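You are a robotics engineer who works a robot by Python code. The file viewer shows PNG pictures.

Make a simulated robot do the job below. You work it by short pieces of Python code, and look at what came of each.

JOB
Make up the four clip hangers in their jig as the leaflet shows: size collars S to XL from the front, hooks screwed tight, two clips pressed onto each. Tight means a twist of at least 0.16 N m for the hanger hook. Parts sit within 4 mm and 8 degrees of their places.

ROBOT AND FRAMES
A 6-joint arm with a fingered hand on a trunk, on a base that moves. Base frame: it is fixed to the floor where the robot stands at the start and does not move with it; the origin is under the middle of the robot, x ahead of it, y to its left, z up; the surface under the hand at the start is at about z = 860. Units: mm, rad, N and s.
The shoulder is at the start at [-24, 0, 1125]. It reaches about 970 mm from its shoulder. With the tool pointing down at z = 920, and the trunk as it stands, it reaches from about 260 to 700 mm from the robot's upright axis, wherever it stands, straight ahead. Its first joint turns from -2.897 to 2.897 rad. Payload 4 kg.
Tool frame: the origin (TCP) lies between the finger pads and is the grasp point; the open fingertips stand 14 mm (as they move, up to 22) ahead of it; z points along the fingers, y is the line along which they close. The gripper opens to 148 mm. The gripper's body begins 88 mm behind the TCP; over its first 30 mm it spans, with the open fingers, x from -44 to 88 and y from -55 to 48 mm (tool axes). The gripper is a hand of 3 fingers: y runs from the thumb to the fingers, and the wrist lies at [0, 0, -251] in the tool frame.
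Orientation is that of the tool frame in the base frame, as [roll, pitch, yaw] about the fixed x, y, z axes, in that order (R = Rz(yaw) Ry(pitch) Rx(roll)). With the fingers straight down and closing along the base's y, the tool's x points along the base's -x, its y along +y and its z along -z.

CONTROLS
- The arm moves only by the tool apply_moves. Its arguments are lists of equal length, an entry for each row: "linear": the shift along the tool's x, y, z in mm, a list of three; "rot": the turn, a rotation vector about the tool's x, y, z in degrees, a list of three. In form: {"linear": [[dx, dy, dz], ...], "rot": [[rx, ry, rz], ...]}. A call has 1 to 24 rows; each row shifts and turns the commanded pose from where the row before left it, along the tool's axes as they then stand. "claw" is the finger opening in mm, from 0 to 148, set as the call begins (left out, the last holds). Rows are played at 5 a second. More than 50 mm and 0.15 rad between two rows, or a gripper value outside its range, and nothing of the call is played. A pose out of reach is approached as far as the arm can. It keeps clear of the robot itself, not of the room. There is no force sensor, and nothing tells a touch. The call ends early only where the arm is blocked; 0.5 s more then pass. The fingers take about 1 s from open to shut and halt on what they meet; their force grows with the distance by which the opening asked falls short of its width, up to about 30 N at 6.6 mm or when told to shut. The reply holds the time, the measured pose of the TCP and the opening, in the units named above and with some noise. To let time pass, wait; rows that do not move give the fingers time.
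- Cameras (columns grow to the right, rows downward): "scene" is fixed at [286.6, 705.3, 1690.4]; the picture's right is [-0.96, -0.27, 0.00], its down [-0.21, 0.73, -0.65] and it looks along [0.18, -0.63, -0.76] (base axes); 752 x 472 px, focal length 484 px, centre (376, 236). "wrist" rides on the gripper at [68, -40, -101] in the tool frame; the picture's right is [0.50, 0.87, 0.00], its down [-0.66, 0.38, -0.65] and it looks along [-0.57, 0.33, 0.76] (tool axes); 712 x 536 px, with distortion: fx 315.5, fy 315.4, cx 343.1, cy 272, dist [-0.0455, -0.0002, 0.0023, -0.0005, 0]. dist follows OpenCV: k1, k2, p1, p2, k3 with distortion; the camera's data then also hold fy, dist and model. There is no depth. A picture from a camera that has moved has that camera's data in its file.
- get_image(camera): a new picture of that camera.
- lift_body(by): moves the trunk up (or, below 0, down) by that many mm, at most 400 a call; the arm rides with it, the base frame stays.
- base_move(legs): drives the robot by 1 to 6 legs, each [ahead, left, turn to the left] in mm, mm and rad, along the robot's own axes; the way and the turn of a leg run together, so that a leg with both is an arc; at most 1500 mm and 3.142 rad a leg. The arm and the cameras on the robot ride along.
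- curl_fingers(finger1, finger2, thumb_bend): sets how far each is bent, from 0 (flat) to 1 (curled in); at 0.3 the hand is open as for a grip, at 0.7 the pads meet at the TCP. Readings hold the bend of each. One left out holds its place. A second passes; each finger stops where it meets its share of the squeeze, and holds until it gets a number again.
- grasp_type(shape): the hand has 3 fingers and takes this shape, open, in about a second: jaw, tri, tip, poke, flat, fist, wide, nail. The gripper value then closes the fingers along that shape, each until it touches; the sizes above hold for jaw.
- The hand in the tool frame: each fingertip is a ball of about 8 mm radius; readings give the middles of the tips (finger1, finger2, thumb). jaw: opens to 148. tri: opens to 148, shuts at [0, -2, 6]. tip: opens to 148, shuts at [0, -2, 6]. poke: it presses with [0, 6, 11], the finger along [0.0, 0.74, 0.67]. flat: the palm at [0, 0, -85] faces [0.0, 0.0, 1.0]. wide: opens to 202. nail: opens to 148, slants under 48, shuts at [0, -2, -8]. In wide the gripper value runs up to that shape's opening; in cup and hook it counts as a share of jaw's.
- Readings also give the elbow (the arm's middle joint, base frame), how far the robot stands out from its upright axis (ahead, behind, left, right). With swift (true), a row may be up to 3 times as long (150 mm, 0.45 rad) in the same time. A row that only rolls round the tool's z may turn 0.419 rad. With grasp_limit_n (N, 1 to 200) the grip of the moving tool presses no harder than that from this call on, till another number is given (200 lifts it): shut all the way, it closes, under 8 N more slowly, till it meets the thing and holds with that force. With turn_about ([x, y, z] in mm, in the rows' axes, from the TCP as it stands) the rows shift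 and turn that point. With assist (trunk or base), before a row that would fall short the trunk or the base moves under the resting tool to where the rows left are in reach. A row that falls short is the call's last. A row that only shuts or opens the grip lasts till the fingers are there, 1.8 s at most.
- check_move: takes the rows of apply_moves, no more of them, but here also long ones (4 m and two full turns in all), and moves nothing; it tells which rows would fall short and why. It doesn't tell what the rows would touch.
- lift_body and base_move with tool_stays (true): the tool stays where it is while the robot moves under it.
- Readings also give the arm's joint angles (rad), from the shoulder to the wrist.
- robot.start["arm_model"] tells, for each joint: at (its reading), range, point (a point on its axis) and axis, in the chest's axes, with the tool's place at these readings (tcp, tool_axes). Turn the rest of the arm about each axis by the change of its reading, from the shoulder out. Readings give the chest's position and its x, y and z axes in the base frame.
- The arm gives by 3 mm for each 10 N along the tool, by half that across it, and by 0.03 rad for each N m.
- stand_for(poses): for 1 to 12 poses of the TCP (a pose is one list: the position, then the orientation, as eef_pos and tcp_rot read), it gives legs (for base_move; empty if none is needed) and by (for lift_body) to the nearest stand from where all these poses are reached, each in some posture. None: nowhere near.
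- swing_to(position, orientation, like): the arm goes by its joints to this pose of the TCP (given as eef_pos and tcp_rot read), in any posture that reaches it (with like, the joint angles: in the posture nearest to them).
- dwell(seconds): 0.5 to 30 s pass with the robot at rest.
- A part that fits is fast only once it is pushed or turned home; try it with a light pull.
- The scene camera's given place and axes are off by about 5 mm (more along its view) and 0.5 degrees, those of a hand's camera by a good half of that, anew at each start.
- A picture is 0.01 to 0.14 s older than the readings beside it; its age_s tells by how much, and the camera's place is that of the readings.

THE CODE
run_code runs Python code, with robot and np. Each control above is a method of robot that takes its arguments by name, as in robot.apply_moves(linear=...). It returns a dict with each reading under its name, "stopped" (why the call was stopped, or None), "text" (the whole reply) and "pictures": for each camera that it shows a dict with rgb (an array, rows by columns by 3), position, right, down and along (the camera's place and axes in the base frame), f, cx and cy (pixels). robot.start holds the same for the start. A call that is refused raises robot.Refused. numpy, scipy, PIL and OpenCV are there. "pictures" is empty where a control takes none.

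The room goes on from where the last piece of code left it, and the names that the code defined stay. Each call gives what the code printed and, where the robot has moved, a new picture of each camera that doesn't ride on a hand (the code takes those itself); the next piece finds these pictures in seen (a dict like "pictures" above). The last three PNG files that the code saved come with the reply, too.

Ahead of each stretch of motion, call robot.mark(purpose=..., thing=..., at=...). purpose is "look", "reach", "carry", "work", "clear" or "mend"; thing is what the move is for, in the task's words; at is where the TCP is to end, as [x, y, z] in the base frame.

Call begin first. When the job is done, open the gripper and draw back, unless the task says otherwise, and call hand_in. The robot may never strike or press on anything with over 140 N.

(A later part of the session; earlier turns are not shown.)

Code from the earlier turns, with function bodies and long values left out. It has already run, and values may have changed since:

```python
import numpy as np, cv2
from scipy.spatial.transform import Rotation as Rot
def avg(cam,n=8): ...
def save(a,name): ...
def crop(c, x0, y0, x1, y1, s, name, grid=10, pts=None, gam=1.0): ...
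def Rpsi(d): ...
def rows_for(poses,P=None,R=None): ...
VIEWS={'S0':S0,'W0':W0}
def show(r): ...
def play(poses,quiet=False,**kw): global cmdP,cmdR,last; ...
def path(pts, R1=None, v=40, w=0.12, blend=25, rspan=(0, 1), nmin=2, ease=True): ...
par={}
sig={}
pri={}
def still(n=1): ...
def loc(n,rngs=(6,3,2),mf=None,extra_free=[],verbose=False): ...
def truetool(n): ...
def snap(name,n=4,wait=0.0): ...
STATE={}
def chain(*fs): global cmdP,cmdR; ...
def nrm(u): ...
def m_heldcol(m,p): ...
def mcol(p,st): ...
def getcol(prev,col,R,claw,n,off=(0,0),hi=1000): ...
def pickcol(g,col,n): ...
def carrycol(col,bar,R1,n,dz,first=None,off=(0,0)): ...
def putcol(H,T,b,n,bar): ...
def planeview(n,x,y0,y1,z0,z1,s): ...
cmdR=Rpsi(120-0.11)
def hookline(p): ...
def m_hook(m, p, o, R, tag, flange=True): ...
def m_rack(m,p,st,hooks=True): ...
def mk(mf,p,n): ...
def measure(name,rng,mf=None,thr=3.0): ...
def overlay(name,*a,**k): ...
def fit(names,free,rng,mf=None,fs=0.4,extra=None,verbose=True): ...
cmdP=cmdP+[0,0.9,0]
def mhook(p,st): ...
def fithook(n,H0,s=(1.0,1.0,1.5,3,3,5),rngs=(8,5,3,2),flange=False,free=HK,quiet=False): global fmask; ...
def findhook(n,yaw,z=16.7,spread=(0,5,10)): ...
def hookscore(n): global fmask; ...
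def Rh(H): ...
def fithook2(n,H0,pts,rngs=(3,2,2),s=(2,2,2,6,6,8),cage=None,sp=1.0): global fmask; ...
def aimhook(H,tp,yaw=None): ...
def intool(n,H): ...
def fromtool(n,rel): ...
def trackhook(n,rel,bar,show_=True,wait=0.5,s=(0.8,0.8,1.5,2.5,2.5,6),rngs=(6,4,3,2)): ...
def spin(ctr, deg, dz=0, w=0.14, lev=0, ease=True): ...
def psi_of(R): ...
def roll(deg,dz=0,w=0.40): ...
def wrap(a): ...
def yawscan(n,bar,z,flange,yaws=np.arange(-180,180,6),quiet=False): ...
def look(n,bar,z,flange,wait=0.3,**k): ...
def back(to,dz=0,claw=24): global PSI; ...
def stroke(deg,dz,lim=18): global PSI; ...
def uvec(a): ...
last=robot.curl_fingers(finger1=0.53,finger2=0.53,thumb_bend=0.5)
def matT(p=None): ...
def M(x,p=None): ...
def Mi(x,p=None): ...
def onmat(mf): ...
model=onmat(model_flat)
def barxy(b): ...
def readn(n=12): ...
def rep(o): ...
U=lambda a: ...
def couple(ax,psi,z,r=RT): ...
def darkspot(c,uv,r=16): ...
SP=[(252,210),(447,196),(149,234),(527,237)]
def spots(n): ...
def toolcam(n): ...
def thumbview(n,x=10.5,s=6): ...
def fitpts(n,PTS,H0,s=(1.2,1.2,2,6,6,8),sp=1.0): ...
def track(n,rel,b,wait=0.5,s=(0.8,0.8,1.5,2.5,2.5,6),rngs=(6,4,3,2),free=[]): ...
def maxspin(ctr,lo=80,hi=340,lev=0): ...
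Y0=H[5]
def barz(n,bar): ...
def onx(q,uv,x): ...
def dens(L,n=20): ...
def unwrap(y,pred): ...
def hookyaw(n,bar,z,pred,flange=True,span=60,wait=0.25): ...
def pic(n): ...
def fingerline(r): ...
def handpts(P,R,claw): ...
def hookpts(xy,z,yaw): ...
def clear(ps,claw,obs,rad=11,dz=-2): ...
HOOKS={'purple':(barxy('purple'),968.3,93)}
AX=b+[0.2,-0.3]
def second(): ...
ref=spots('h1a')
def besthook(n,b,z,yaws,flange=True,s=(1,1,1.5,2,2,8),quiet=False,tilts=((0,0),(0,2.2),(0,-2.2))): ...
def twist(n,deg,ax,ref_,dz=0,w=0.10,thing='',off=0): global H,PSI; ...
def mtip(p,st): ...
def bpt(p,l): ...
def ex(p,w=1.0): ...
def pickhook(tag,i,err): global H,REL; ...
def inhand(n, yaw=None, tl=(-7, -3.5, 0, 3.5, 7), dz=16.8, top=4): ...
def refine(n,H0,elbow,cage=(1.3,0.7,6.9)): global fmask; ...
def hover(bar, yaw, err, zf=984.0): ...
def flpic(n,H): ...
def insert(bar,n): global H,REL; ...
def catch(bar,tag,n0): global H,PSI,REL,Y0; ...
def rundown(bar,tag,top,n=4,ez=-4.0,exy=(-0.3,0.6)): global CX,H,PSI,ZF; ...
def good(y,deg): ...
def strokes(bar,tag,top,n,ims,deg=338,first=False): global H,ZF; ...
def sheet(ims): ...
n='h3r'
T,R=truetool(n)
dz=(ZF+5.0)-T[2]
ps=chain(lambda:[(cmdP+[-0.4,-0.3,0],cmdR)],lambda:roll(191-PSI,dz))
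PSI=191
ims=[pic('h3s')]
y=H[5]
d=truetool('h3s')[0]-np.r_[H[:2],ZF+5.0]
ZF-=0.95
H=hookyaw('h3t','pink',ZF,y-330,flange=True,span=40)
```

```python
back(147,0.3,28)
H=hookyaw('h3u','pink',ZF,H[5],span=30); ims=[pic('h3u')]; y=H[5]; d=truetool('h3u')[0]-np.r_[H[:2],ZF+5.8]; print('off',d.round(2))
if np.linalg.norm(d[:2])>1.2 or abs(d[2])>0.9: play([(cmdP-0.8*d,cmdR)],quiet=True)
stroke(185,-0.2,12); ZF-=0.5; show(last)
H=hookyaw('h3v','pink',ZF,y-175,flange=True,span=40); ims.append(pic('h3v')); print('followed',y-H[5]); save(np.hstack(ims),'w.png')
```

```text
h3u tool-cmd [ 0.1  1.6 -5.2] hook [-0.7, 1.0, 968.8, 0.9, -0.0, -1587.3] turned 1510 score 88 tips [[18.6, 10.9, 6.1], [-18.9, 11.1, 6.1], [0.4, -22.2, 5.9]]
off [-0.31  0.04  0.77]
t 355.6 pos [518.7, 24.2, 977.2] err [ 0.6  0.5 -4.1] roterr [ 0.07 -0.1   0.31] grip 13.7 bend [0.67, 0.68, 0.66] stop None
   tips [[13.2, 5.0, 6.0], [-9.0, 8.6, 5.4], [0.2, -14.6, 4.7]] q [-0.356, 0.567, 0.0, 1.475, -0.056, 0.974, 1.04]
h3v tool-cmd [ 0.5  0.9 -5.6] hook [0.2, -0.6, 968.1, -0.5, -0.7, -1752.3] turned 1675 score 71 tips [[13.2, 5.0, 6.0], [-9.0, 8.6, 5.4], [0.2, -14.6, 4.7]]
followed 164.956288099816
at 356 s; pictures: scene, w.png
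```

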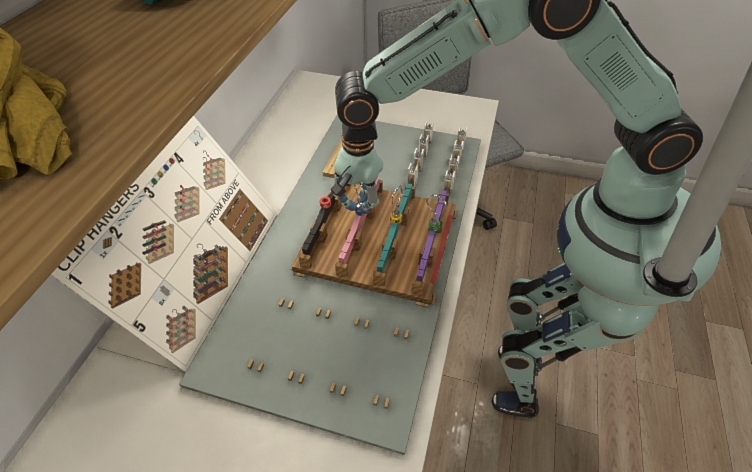

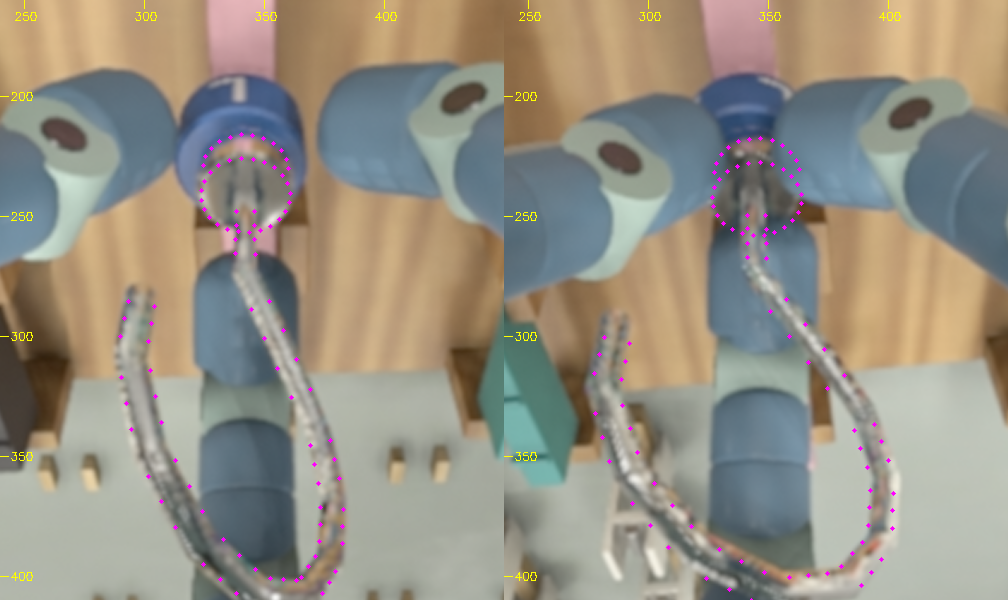

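```python
RT=25.0
def couple(ax,psi,z,r=None): return np.r_[ax+(RT if r is None else r)/2*U(psi-60),z],Rpsi(psi)
def tocouple(bar,n0,n,zc=1026.6):
    global AX,PSI,H,ref
    T,R=truetool(n0); err=T-cmdP; b=barxy(bar); AX=b-err[:2]; th=H[5]
    ps_=unwrap(th-79,PSI); p1,R1=couple(AX,ps_,zc-err[2])
    ps=path([np.r_[p1[:2],cmdP[2]+26],p1],R1,v=14,w=0.06,blend=10,rspan=(0,0.6))
    cl=clear([(p+err,R_) for p,R_ in ps],34,[hookpts(b,968.5,th)]+[hookpts(*HOOKS[k]) for k in HOOKS],dz=0); print(round(ps_),cl.T); assert cl.min()>0.3
    robot.mark(purpose="work",thing="hook of the %s hanger"%bar,at=[round(float(v),1) for v in p1])
    play(still(1)+ps,claw=34); PSI=ps_
    c=snap(n,8,0.3); loc(n,(4,2)); T,R=truetool(n); print((T-cmdP).round(2), np.degrees(Rot.from_matrix(R@cmdR.T).as_rotvec()).round(2))
    H=besthook(n,b,968.5,[th-5,th+3]); print('turned',Y0-H[5],'axis-cmd',H[:2]-(T-cmdP)[:2]-AX)
    SP[:]=[(262,214),(439,199),(160,238),(517,240)]; ref=spots(n); print(ref.round(1).tolist())
    save(overlay(n,(220,100,460,360),3,None,mf=mhook,gam=0.7),'w.png')
q=Mi(barxy('pink')+[-0.3,0.3]); par['pinkJx'],par['pinkJy']=q
tocouple('pink','h3v','h3w')
```

```text
-31 [[11.3  5.6  3.8  3.4  3.7  3.6]
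 [91.3 89.1 88.1 90.5 93.2 94.4]
 [20.9 19.1 19.7 25.5 29.8 31.5]]
t 358.1 pos [518.5, 11.4, 1029.0] err [ 0.3  0.2 -3.2] roterr [ 0.18 -0.15  0.35] grip 35.2 bend [0.61, 0.61, 0.6] stop None
   tips [[21.2, 12.5, 5.8], [-21.5, 12.9, 4.3], [0.1, -25.2, 6.0]] q [-0.337, 0.492, 0.0, 1.443, -0.049, 1.075, 0.895]
[ 0.08  1.02 -4.34] [ 0.13 -0.26  0.42]
h3w hook [518.93, 24.77, 967.58, 0.22, -1.0, -1749.48] score 85
turned 1672.2907976490278 axis-cmd [0.39733541 0.11054958]
[[259.1, 212.9, 199.5], [439.5, 198.3, 184.8], [157.8, 236.0, 1081.5], [519.5, 238.2, 558.4]]
at 358 s; pictures: scene, w.png
```

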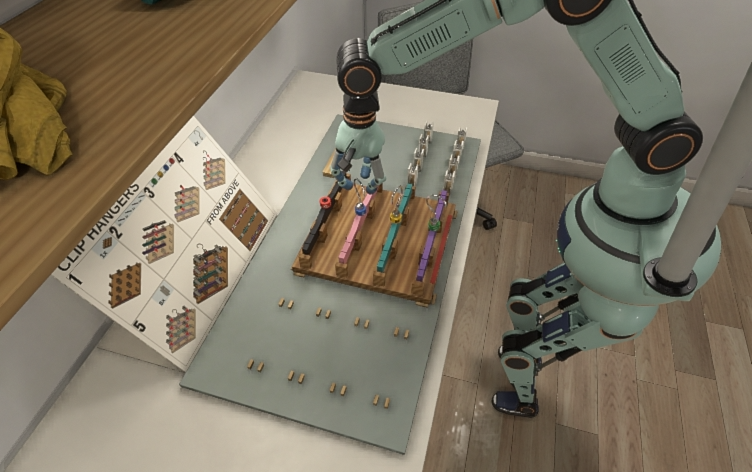

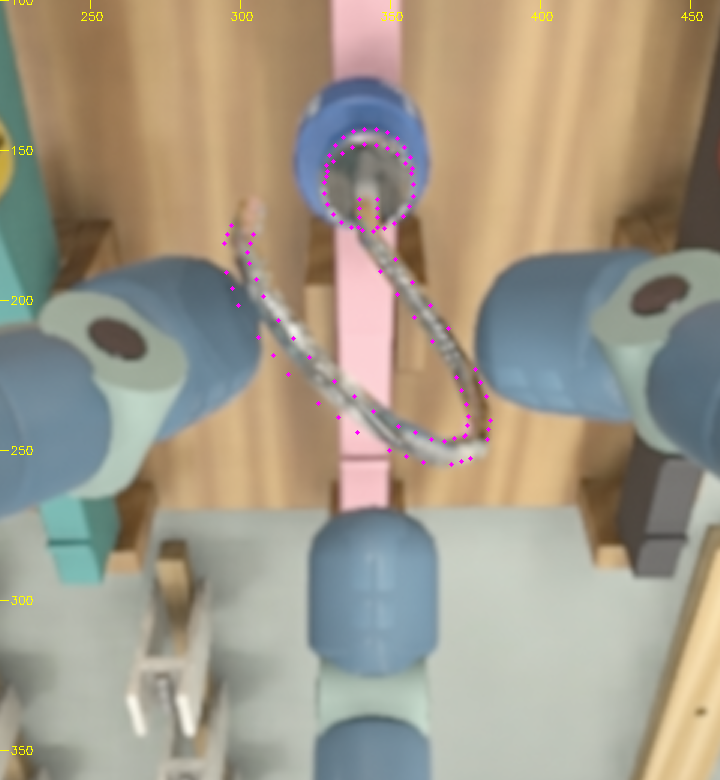

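```python
AX=AX+[0.3,0.1]; H[5]+=1800
twist('h3x',56,AX,ref,dz=-0.8,w=0.10,thing='hook of the pink hanger',off=-3)
```

```text
t 361.0 pos [507.0, 17.7, 1026.4] err [-1.   0.5 -5. ] roterr [-0.21 -0.01  0.6 ] grip 35.1 bend [0.6, 0.6, 0.6] stop None
   tips [[23.9, 11.4, 5.6], [-21.9, 12.4, 6.0], [0.1, -25.2, 6.0]] q [-0.356, 0.478, 0.0, 1.475, -0.056, 1.066, 1.892]
PSI -87.28051035923886 tool-cmd [-0.61  1.1  -4.62] [-0.13 -0.13  0.65]
h3x hook [518.01, 25.57, 968.23, 0.09, 0.75, 14.06] score 87
yaw-psi 104.3 spots [[0.0, -0.0], [4.5, -4.5], [0.5, 0.5], [4.8, -2.2]]
at 361 s; pictures: scene, w.png
```

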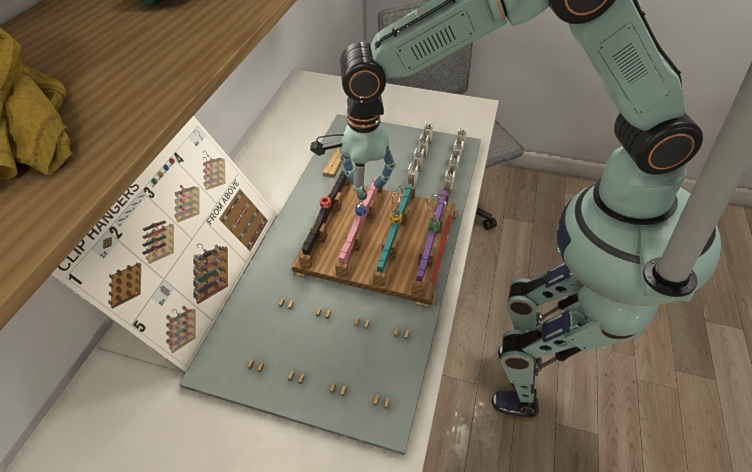

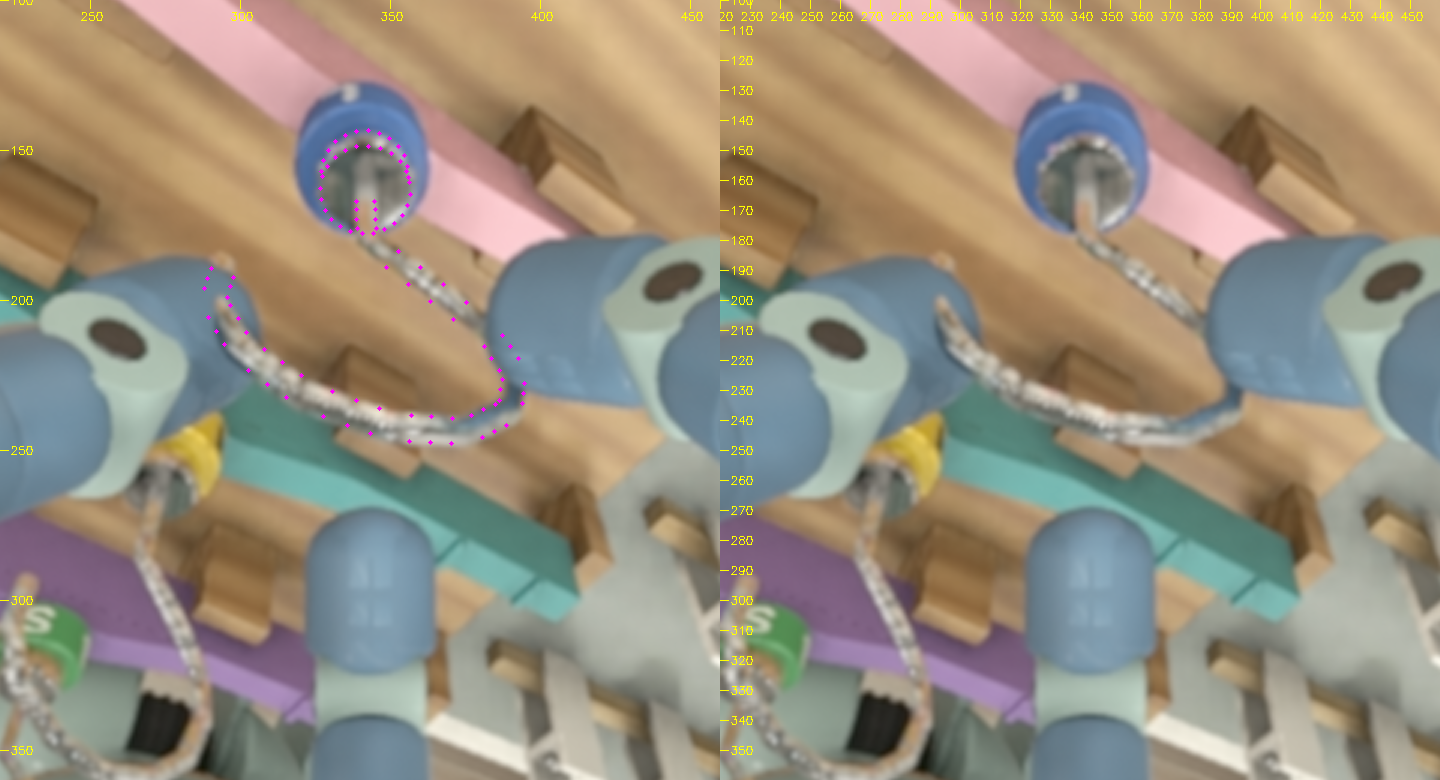

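```python
twist('h3y',14,AX,ref,w=0.08,thing='hook of the pink hanger',off=-3)
```

```text
t 362.7 pos [508.1, 20.5, 1027.8] err [ 1.4  0.5 -3.6] roterr [-0.11 -0.1   0.62] grip 33.4 bend [0.6, 0.6, 0.61] stop None
   tips [[23.3, 13.6, 6.0], [-21.9, 12.4, 6.0], [0.1, -25.2, 6.0]] q [-0.361, 0.478, 0.0, 1.475, -0.056, 1.063, 2.14]
PSI -101.28051035923886 tool-cmd [ 0.38  0.96 -4.46] [-0.01 -0.31  0.73]
h3y hook [518.32, 25.46, 967.95, -0.01, 1.07, -0.14] score 82
yaw-psi 104.1 spots [[1.7, -0.2], [3.5, -3.2], [5.2, 2.7], [3.1, -1.3]]
at 363 s; pictures: scene, w.png
```

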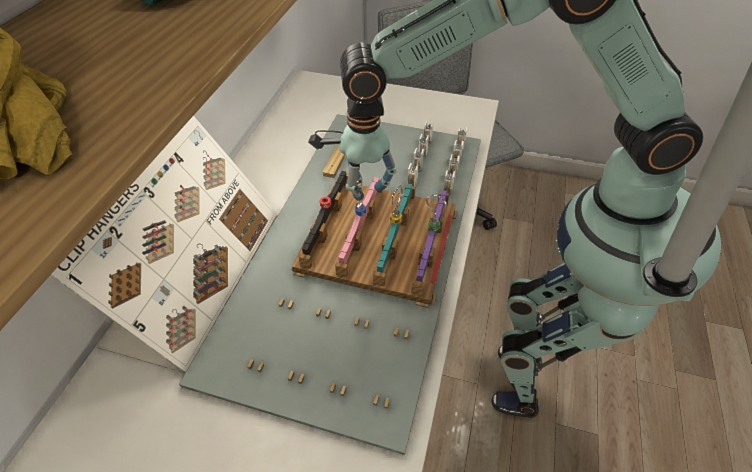

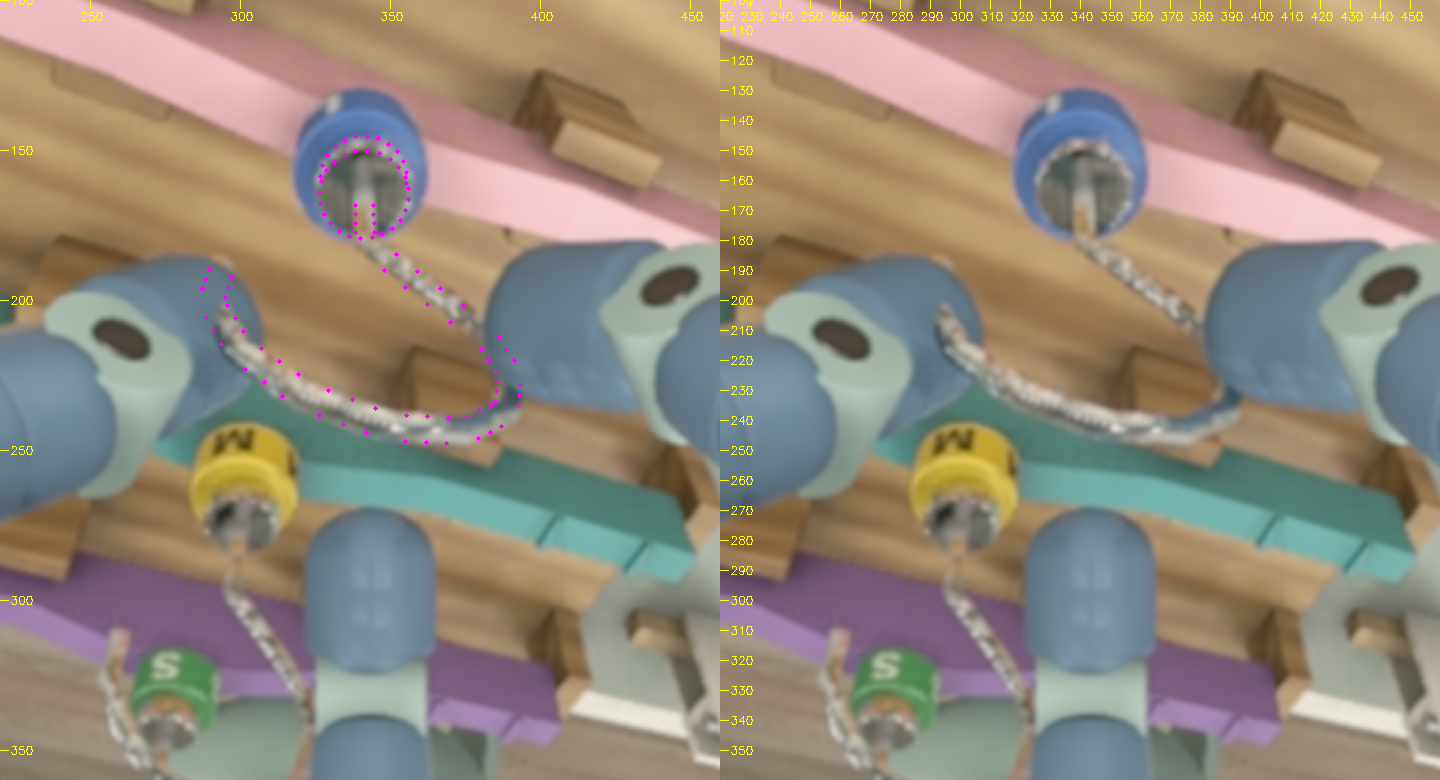

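```python
HOOKS['pink']=(barxy('pink'),968.3,0)
h=M([par['hk3x'],par['hk3y']]); print(h)
for z in (912,960,990,1005,1020):
    l,ro=rows_for([(np.r_[cmdP[:2],1078],cmdR),(np.r_[h+[-40,80],1030],Rpsi(30)),(np.r_[h-[2,1],z],Rpsi(60))])
    print(z,robot.check_move(linear=l,rot=ro)['text'][:150])
ps=chain(lambda:spin(AX,24,w=0.145,ease=False),lambda:path([np.r_[cmdP[:2],1078],np.r_[h+[-14,30],1022],np.r_[h-[2,1],990]],Rpsi(60),v=40,w=0.146,blend=[14,30],rspan=(0.08,0.97)))
print(len(ps)); print(clear(ps,34,[hookpts(*HOOKS[k]) for k in HOOKS],dz=-4.6)[:10].T)
l,ro=rows_for(ps[:24]); print(robot.check_move(linear=l,rot=ro)['text'][:200])
```

```text
[ 655.13474985 -363.17091039]
912 every row is in reach
fingertips at the last pose, as now bent (base frame): [[642.0, -340.0, 901.0], [681.0, -363.0, 901.0], [643.0, -385.0, 901.0]]
960 every row is in reach
fingertips at the last pose, as now bent (base frame): [[642.0, -341.0, 949.0], [681.0, -363.0, 949.0], [643.0, -385.0, 949.0]]
990 every row is in reach
fingertips at the last pose, as now bent (base frame): [[642.0, -341.0, 979.0], [681.0, -363.0, 979.0], [643.0, -385.0, 979.0]]
1005 every row is in reach
fingertips at the last pose, as now bent (base frame): [[642.0, -341.0, 994.0], [681.0, -363.0, 994.0], [643.0, -385.0, 994.0]]
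1020 every row is in reach
fingertips at the last pose, as now bent (base frame): [[642.0, -341.0, 1009.0], [681.0, -363.0, 1009.0], [643.0, -385.0, 1009.0
24
[[ 85.1  91.7  99.  101.1 106.6 118.1 128.3 135.1 141.3 152.1]
 [ 29.7  35.6  42.1  43.6  47.3  58.8  66.5  77.4  88.6 102. ]
 [ -1.7   1.    3.6   3.3   7.6  20.7  18.5  27.5  44.6  66.4]]
every row is in reach
fingertips at the last pose, as now bent (base frame): [[642.0, -341.0, 980.0], [681.0, -363.0, 980.0], [643.0, -386.0, 980.0]]
at 363 s; pictures: scene
```

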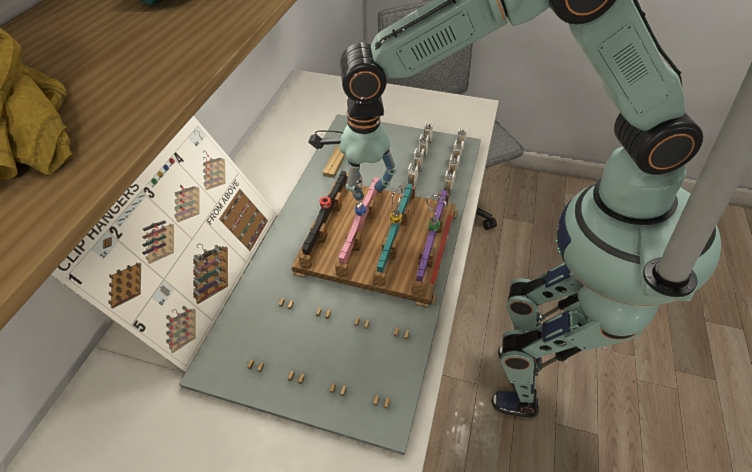

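```python
robot.mark(purpose="reach",thing="hook for the black hanger",at=[round(float(h[0]),1),round(float(h[1]),1),908])
play(ps,claw=46); PSI=60
c=snap('h4a',6,0.4)
for k in ['hk3x','hk3y']: pri[k]=par[k]; sig[k]=0.7
sd=loc('h4a',extra_free=['hk3x','hk3y'],verbose=True); T,R=truetool('h4a'); print((T-cmdP).round(2),np.degrees(Rot.from_matrix(R@cmdR.T).as_rotvec()).round(2),M([par['hk3x'],par['hk3y']])-h)
overlay('h4a',(200,0,712,400),2,'w.png')
S6=avg('scene',8); S6['st']=dict(STATE); VIEWS['S6']=S6
def mall(p,st):
    m=model(p,st); m.P=[m.P];m.T=[m.T];m.tag=list(m.tag)
    for k,(xy,z,yaw) in HOOKS.items(): m_hook(m,p,np.r_[xy,z],Rot.from_euler('z',yaw,degrees=True).as_matrix(),k,flange=False)
    return m.done()
overlay('S6',(280,150,470,310),5,'s.png',mf=mall)
```

```text
t 368.1 pos [654.4, -363.8, 985.6] err [ 1.3  0.4 -4.4] roterr [0.11 0.   0.4 ] grip 45.9 bend [0.58, 0.58, 0.57] stop None
   tips [[26.0, 14.3, 5.4], [-27.5, 15.6, 5.1], [0.2, -30.9, 6.0]] q [0.284, 1.044, 0.0, 0.508, 0.038, 1.464, -1.342]
rng 6 {'h4a': (120, 0.32)}
rng 3 {'h4a': (125, 0.29)}
rng 2 {'h4a': (121, 0.22)}
[ 3.   0.4 -4.2] [0.11 0.02 0.32] [0.30828004 0.70282596]
at 368 s; pictures: scene, w.png, s.png
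```

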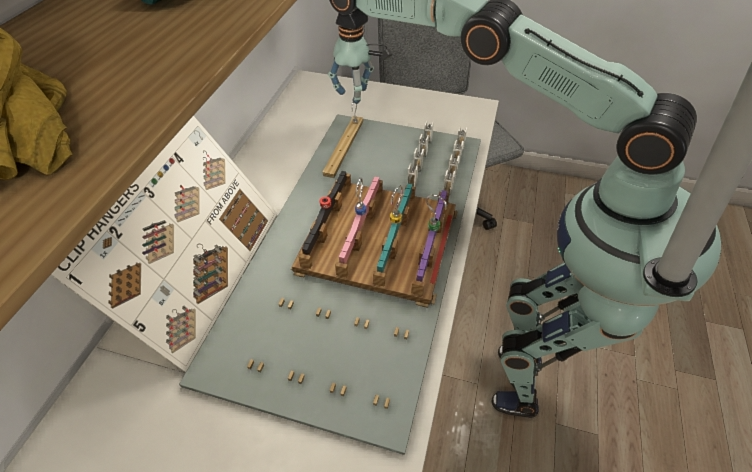

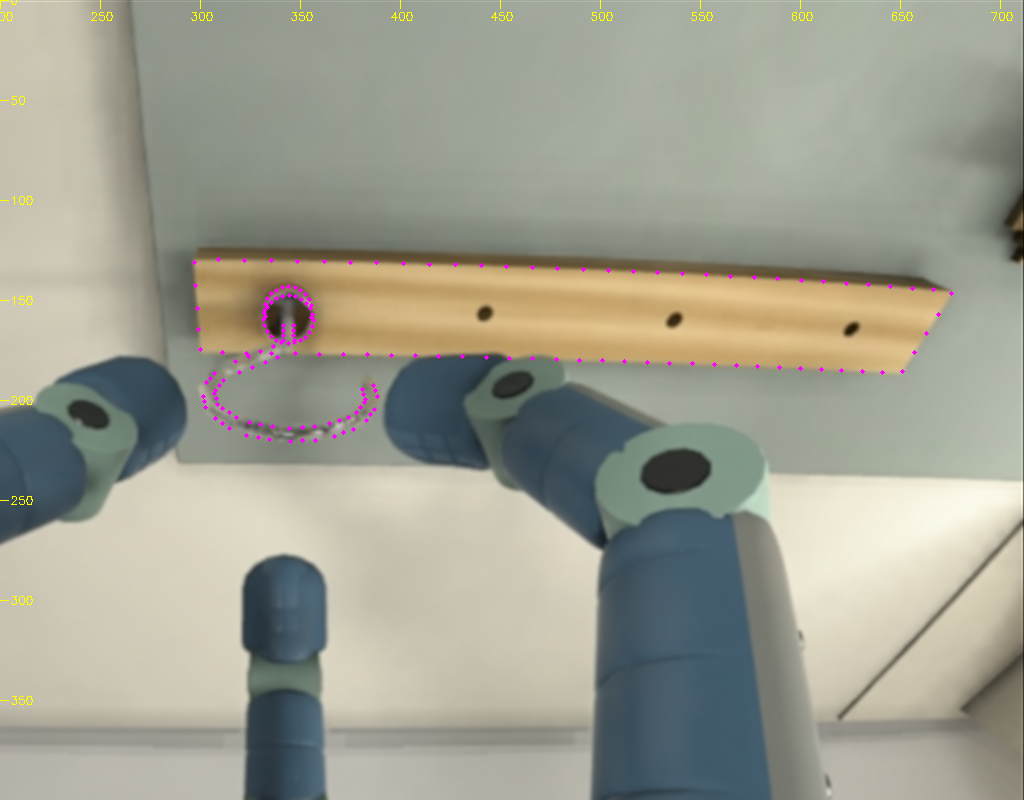

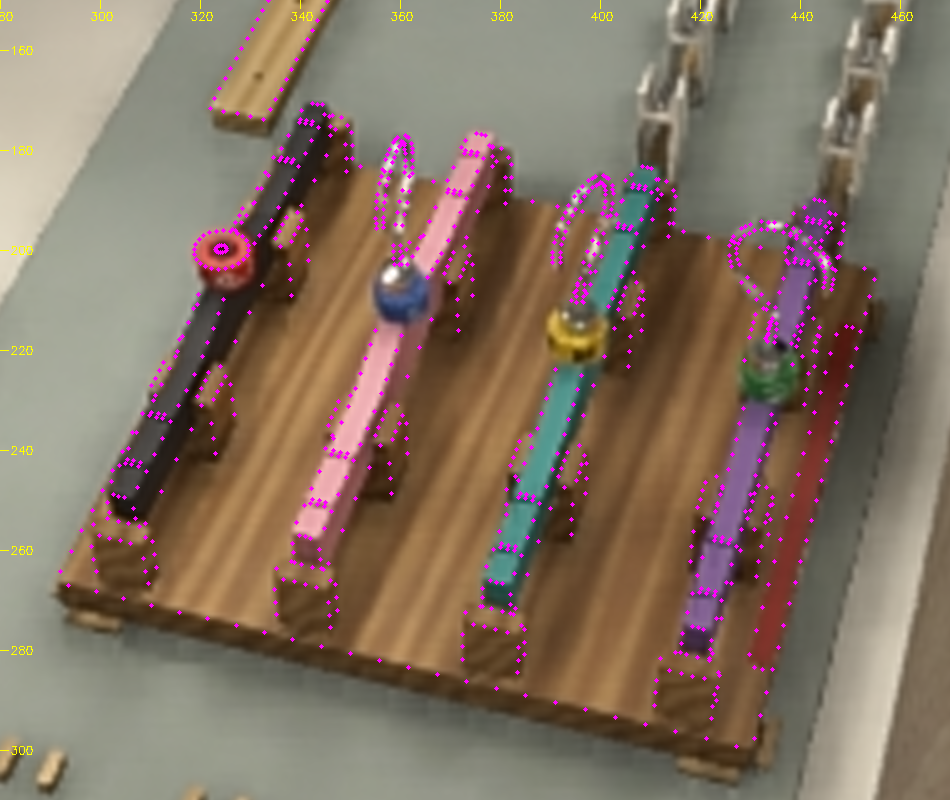

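```python
ok=pickhook('h4',3,np.array([2.8,0.5,-4.3])); print(ok)
save(np.hstack([overlay('h4c',(270,190,450,400),3.5,None,mf=mhook,gam=0.7),crop(VIEWS['h4c'],270,190,450,400,3.5,None,gam=0.7)]),'w0.png')
```

```text
t 369.5 pos [656.0, -362.7, 907.4] err [ 3.4  0.3 -4.9] roterr [0.11 0.   0.4 ] grip 45.9 bend [0.58, 0.58, 0.57] stop None
   tips [[26.0, 14.3, 5.4], [-27.5, 15.6, 5.1], [0.2, -30.9, 6.0]] q [0.278, 1.089, 0.0, 0.639, 0.04, 1.286, -1.342]
[ 4.38  1.16 -7.07]
h4b hook [655.83, -362.58, 888.6, -0.31, -0.02, -0.06] in tool [ 0.63 -1.3  16.63] sd [0.22 0.14 0.23 0.18 0.29 0.61] n 95
off [1.19 0.77 0.03] 84.44393172860146
t 372.3 pos [654.2, -361.8, 908.4] err [ 2.8  1.9 -3.9] roterr [ 0.05 -0.1   0.4 ] grip 1.3 bend [0.69, 0.69, 0.69] stop None
   tips [[9.2, 3.8, 6.2], [-8.7, 3.9, 6.7], [0.6, -8.0, 5.5]] q [0.281, 1.082, 0.0, 0.654, 0.042, 1.279, -1.346]
h4c hook [654.21, -361.64, 889.54, -1.1, 1.3, 1.47] in tool [ 0.62  0.29 17.17] score 55
True
at 372 s; pictures: scene, w.png, w0.png
```

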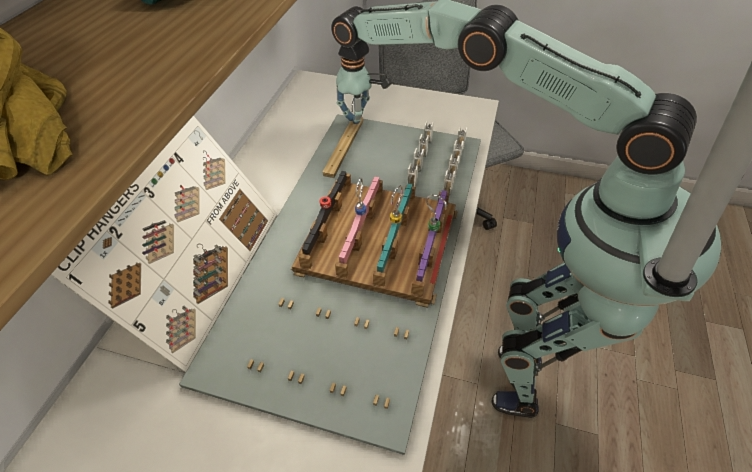

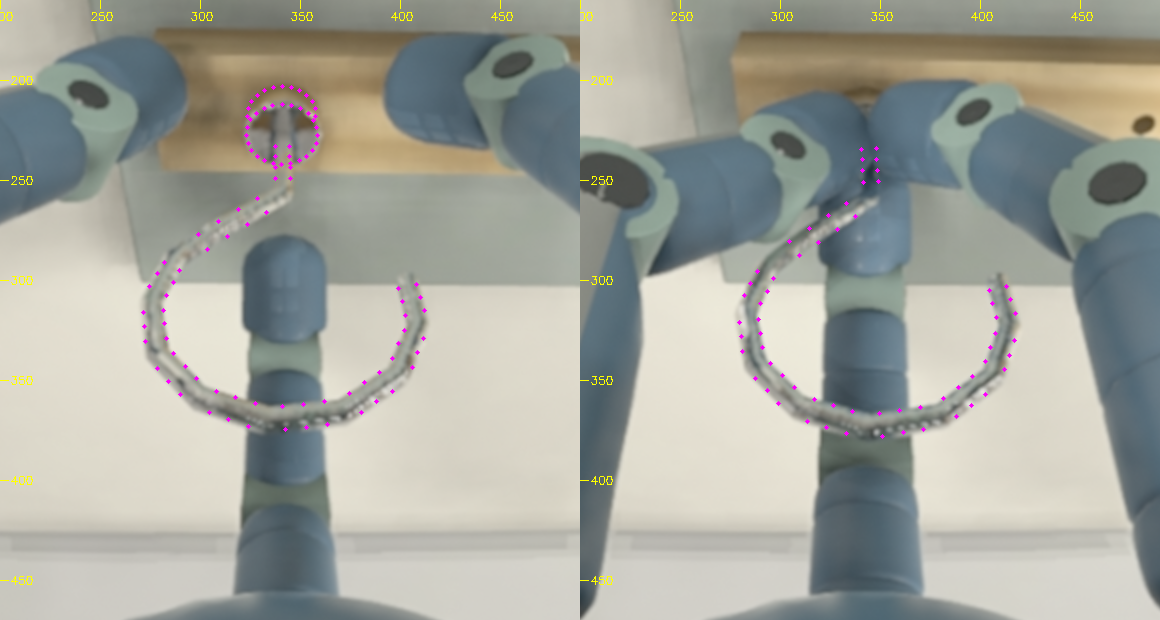

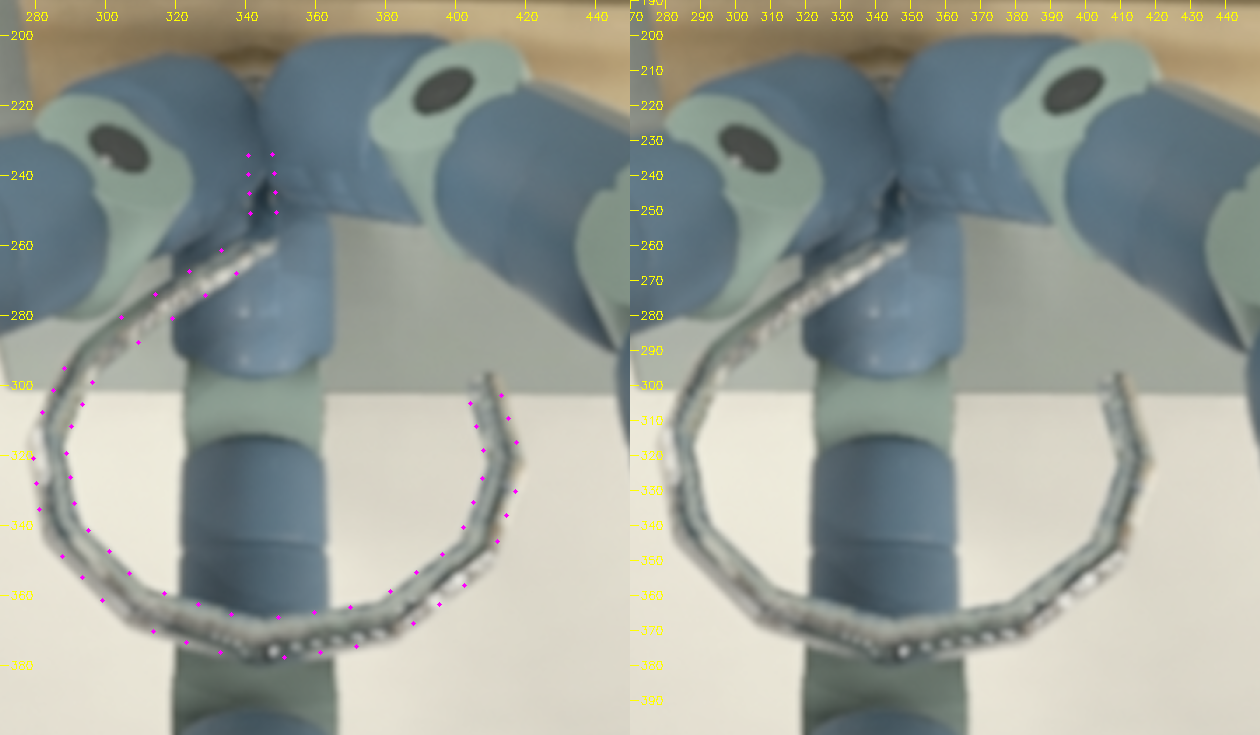

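```python
H=refine('h4c',H,(345,259),cage=(0.6,0.5,7.0)); REL=intool('h4c',H); STATE['hk3']='hand'
p1,R1=hover('black',-77,np.array([0.8,0.8,-4.8]),985); print(p1,psi_of(R1))
ps=chain(lambda:path([cmdP+[0,0,14]],v=7,ease=False),lambda:path([np.r_[cmdP[:2],1016],np.r_[p1[:2]+[3,-20],1016],p1],R1,v=42,w=0.13,blend=[55,10],rspan=(0.15,0.95)))
cl=clear(ps,0,[hookpts(*HOOKS[k]) for k in HOOKS],dz=-4.5); print(len(ps),cl.min(0)); assert cl.min()>2
l,ro=rows_for(ps[:24]); t=robot.check_move(linear=l,rot=ro)['text']; assert 'every row' in t, t
robot.mark(purpose="carry",thing="hook for the black hanger",at=[round(float(v),1) for v in p1+[0,0,-11]])
play(ps); PSI=round(psi_of(cmdR))
H=track('h4d',REL,'black',rngs=(6,4,3,2),free=['blackJx','blackJy'])
```

```text
refined [654.81, -361.93, 889.7, -1.43, 0.49, 1.24] res [ 0.  -0.7 -1.   0.2  0. ] score 52
[ 597.27605509   24.41257302 1006.78746619] -17.84490289524297
18 [169.4 102.4  27.5]
t 376.5 pos [598.7, 25.3, 1004.6] err [ 1.4  0.9 -2.2] roterr [0.29 0.01 0.2 ] grip 1.1 bend [0.69, 0.69, 0.69] stop None
   tips [[9.2, 3.8, 6.2], [-8.7, 3.9, 6.7], [0.0, -7.0, 4.5]] q [-0.319, 0.731, 0.0, 1.079, -0.052, 1.176, 0.642]
h4d tool-cmd [ 0.35  1.83 -4.87] rot [ 0.27 -0.04  0.25] hook [-0.27, 0.62, 985.31, 1.12, -0.37, -78.72] pred [-0.4, 0.4, 984.9, 0.3, -0.0, -76.8] score 29
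at 376 s; pictures: scene, w.png
```

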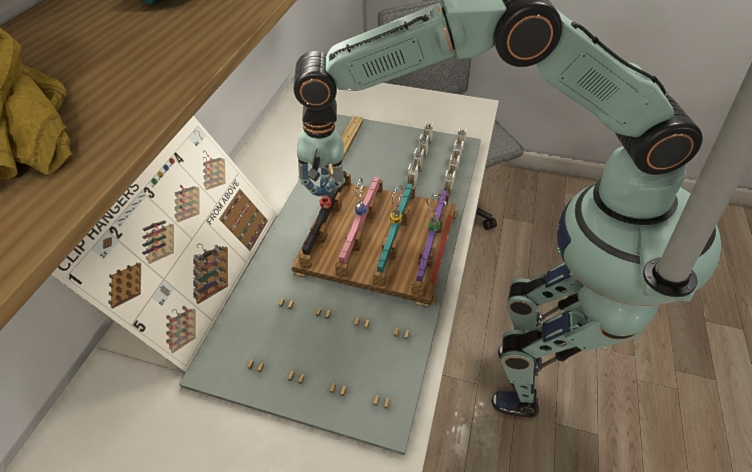

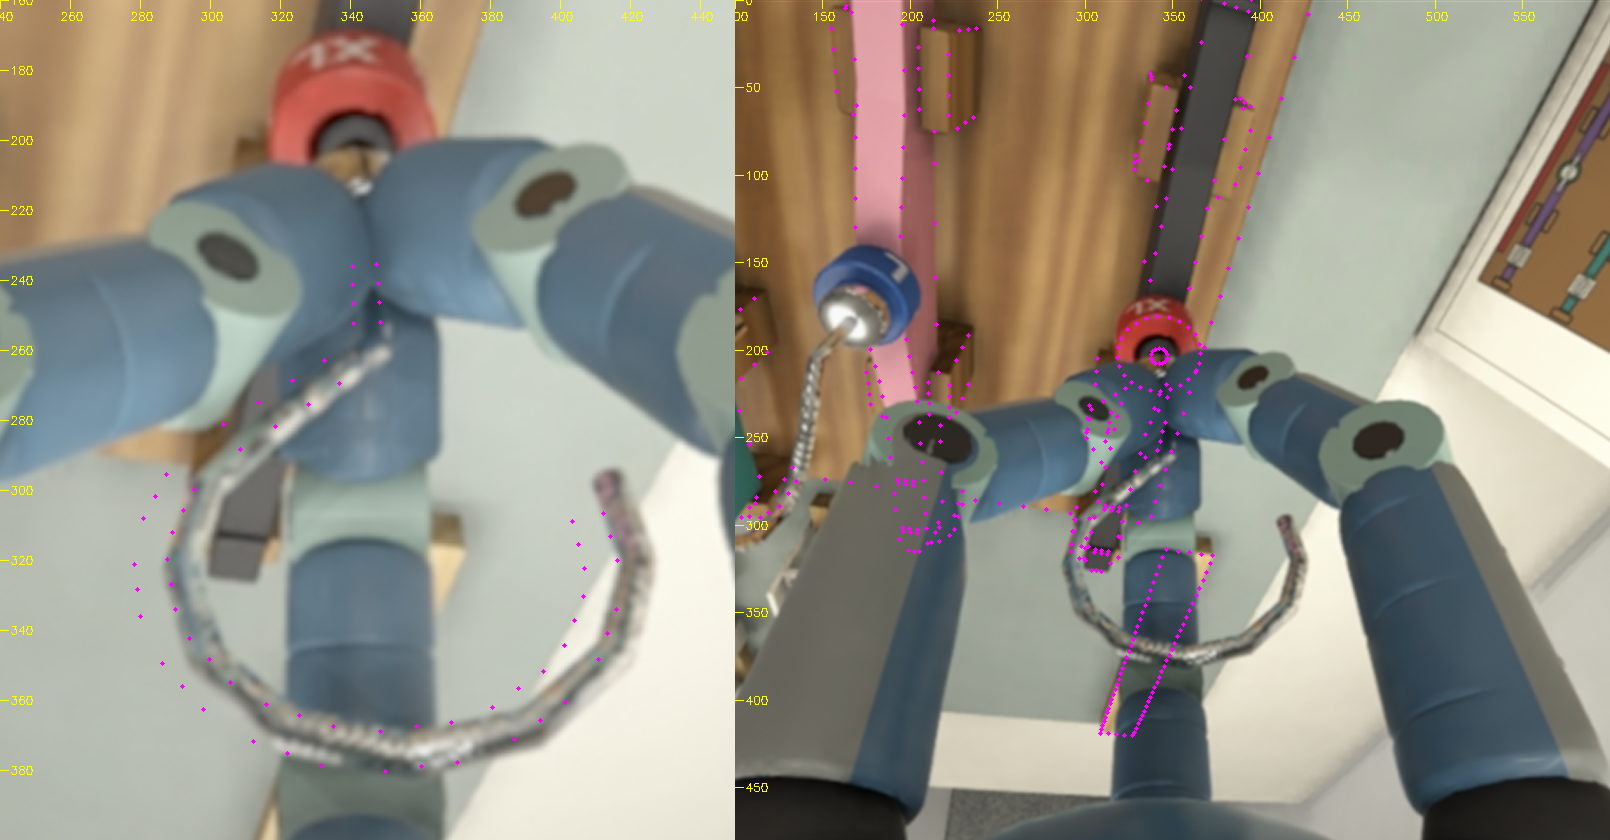

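```python
PTS={1:(348,260),2:(298,297),3:(291,320),4:(297,346),5:(321,367),6:(358,375),7:(393,368),8:(417,346),9:(422,321),10:(413,298)}
n='h4d'; Hp,res=fitpts(n,PTS,fromtool(n,REL)); print(Hp.round(2).tolist(),res.round(1))
H=refine(n,Hp,(348,260),cage=(0.6,0.9,6.9)); REL=intool(n,H); print('to boss',(H[:2]-barxy('black')).round(2), 'stem at tips',(REL[0]+REL[1]@[0,0,10]).round(2))
flpic(n,H)
```

```text
[597.81, 25.9, 985.81, -0.74, 3.61, -76.67] [-1.2 -0.1  1.5  0.1 -0.5  0.1  0.2 -0.3  0.2 -0.2 -0.8  0.4  0.1 -0.5
 -0.2  0.7  0.8  0.   0.  -0.2]
refined [598.45, 26.01, 985.19, 0.11, 3.17, -75.34] res [-0.3 -0.8 -0.8  0.5 -0.1] score 55
to boss [-0.39  0.29] stem at tips [0.1  1.2  6.78]
at 376 s; pictures: w.png
```

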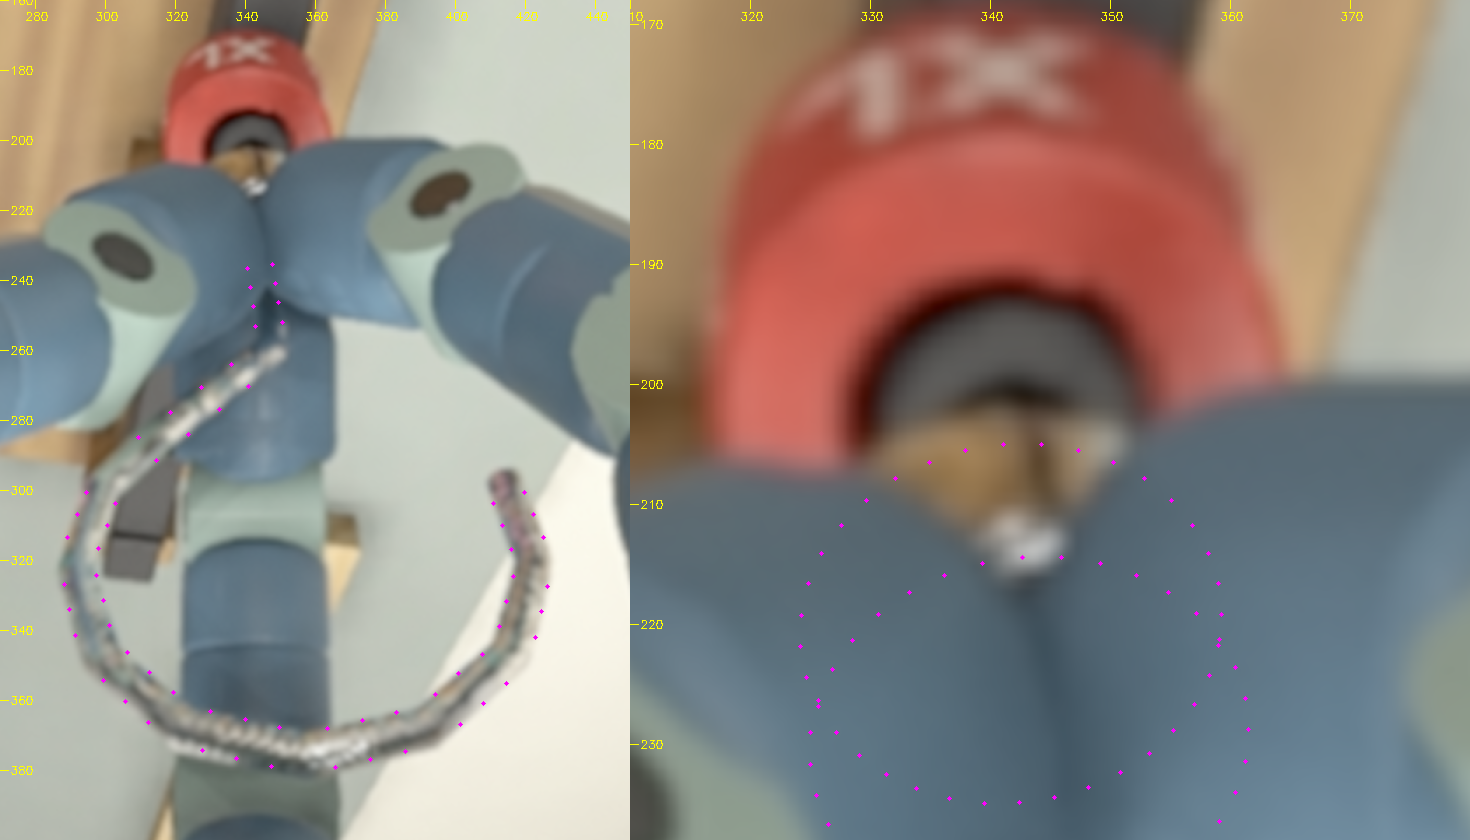

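```python
H=H+[-0.15,0.6,0.1,0.5,0.1,0]; REL=intool('h4d',H)
insert('black','h4e')
```

```text
t 378.3 pos [596.3, 24.6, 991.9] err [-0.3  0.8  0.1] roterr [ 0.19 -0.41 -0.01] grip 1.1 bend [0.69, 0.69, 0.69] stop None
   tips [[9.2, 3.8, 6.2], [-8.7, 3.9, 6.7], [0.0, -7.0, 4.5]] q [-0.33, 0.7, 0.0, 1.178, -0.096, 1.056, 0.677]
h4e tool-cmd [ 0.25  1.58 -1.1 ] rot [ 0.03 -0.39  0.25] hook [0.77, 0.42, 974.09, -0.53, -0.95, -74.78] pred [0.1, 0.3, 974.2, -0.2, -0.4, -75.4] score 56
bar moved [-0.40811999 -0.51955966]
at 378 s; pictures: scene, w.png
```

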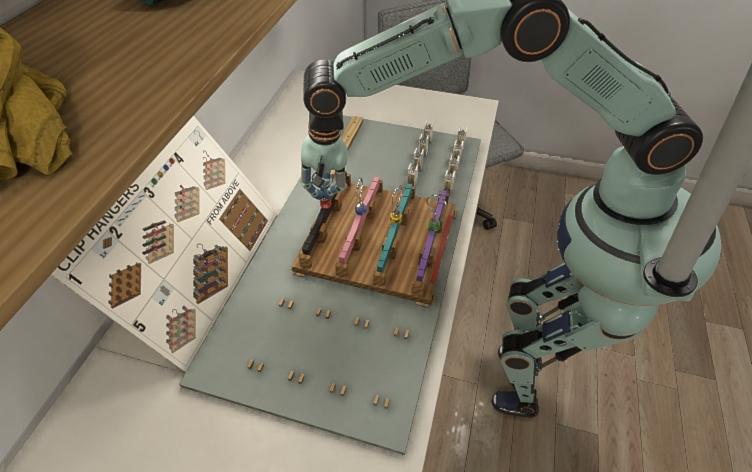

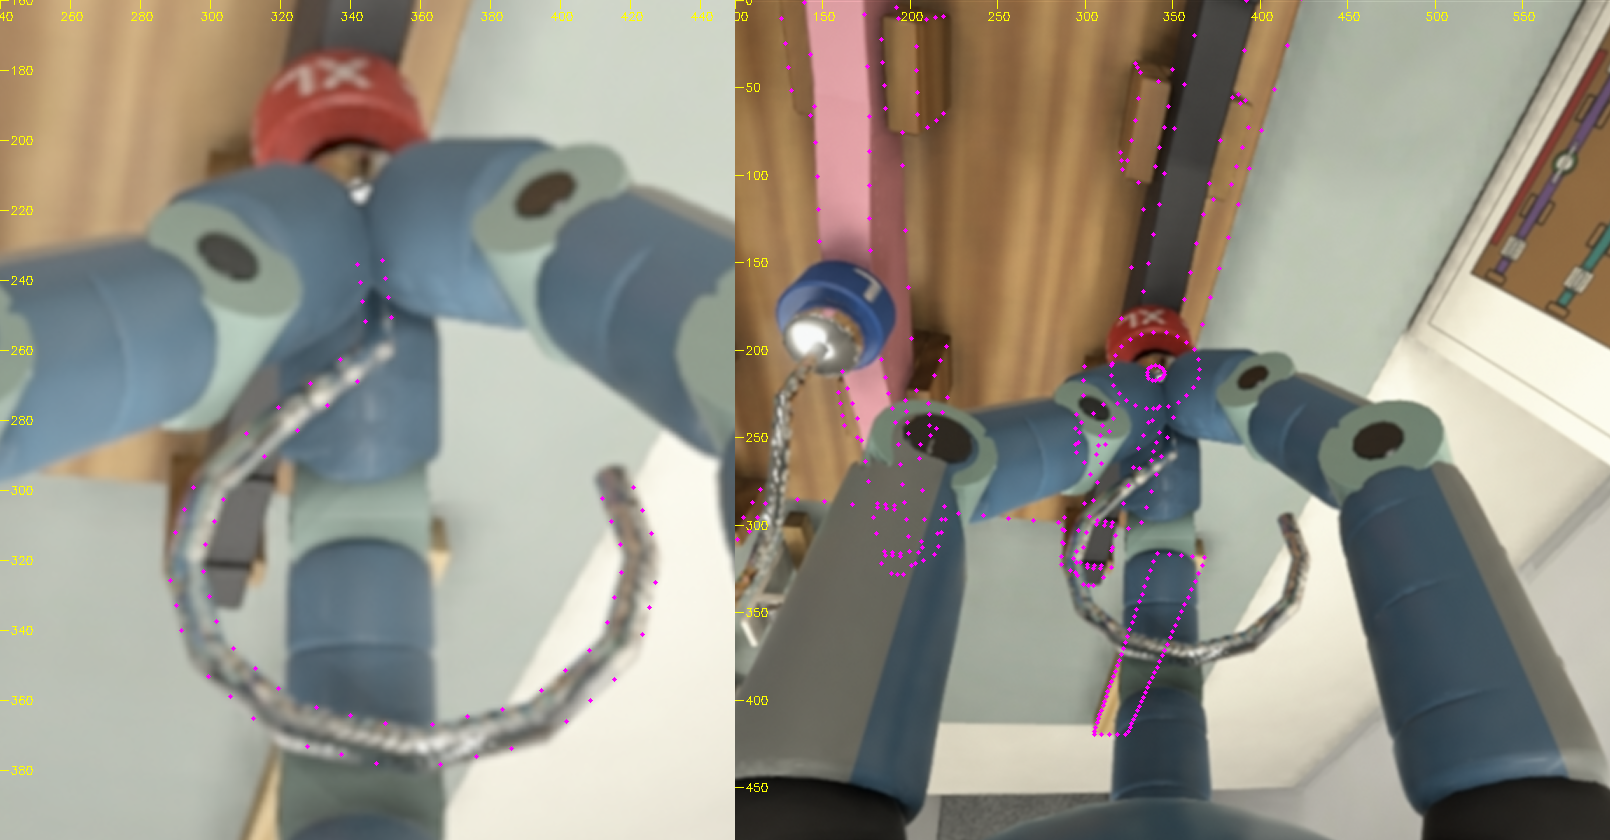

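```python
H[:2]=(H[:2]+barxy('black'))/2
catch('black','h4','h4e')
```

```text
141 would fall short: row 6 (row 6: joint 6 at its end (1 is at the shoulder); short by 2.0 mm and 0.087 rad; the last pose is in reach with the trunk moved by -100.0 mm; with assist the robot looks for a
turn 132
[166.4  99.   25. ]
t 382.6 pos [599.5, 24.8, 991.7] err [-0.3 -0.5  0.1] roterr [ 0.06 -0.25  0.11] grip 1.1 bend [0.69, 0.69, 0.69] stop None
   tips [[9.0, 3.2, 7.1], [-7.4, 4.7, 7.4], [0.0, -7.0, 4.5]] q [-0.328, 0.852, 0.0, 0.883, -0.075, 1.36, 2.957]
h4g tool-cmd [-0.52  1.   -1.4 ] rot [ 0.17 -0.34  0.11] hook [-0.24, -0.27, 974.1, 0.24, 1.72, 157.39] pred [-0.2, -0.2, 973.6, 0.1, 0.5, 153.1] score 54
t 383.3 pos [598.8, 27.3, 994.8] err [-1.   2.  -3.8] roterr [-0.   -0.15  0.11] grip 1.1 bend [0.69, 0.69, 0.69] stop None
   tips [[9.0, 3.2, 7.1], [-7.4, 4.7, 7.4], [0.0, -7.0, 4.5]] q [-0.33, 0.848, 0.0, 0.883, -0.077, 1.365, 2.958]
h4h tool-cmd [-1.02  2.15 -5.31] rot [ 0.06 -0.38  0.1 ] hook [-0.39, 0.8, 977.38, -0.68, 1.28, 160.4] pred [-0.7, 0.9, 977.2, 0.1, 1.7, 157.4] score 51
[-0.50132788  1.14839605  3.08706439] [-0.64  0.48 -0.51 -0.23] [ 2.46  0.4  -0.75  0.39]
at 383 s; pictures: scene, w.png, w2.png
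```

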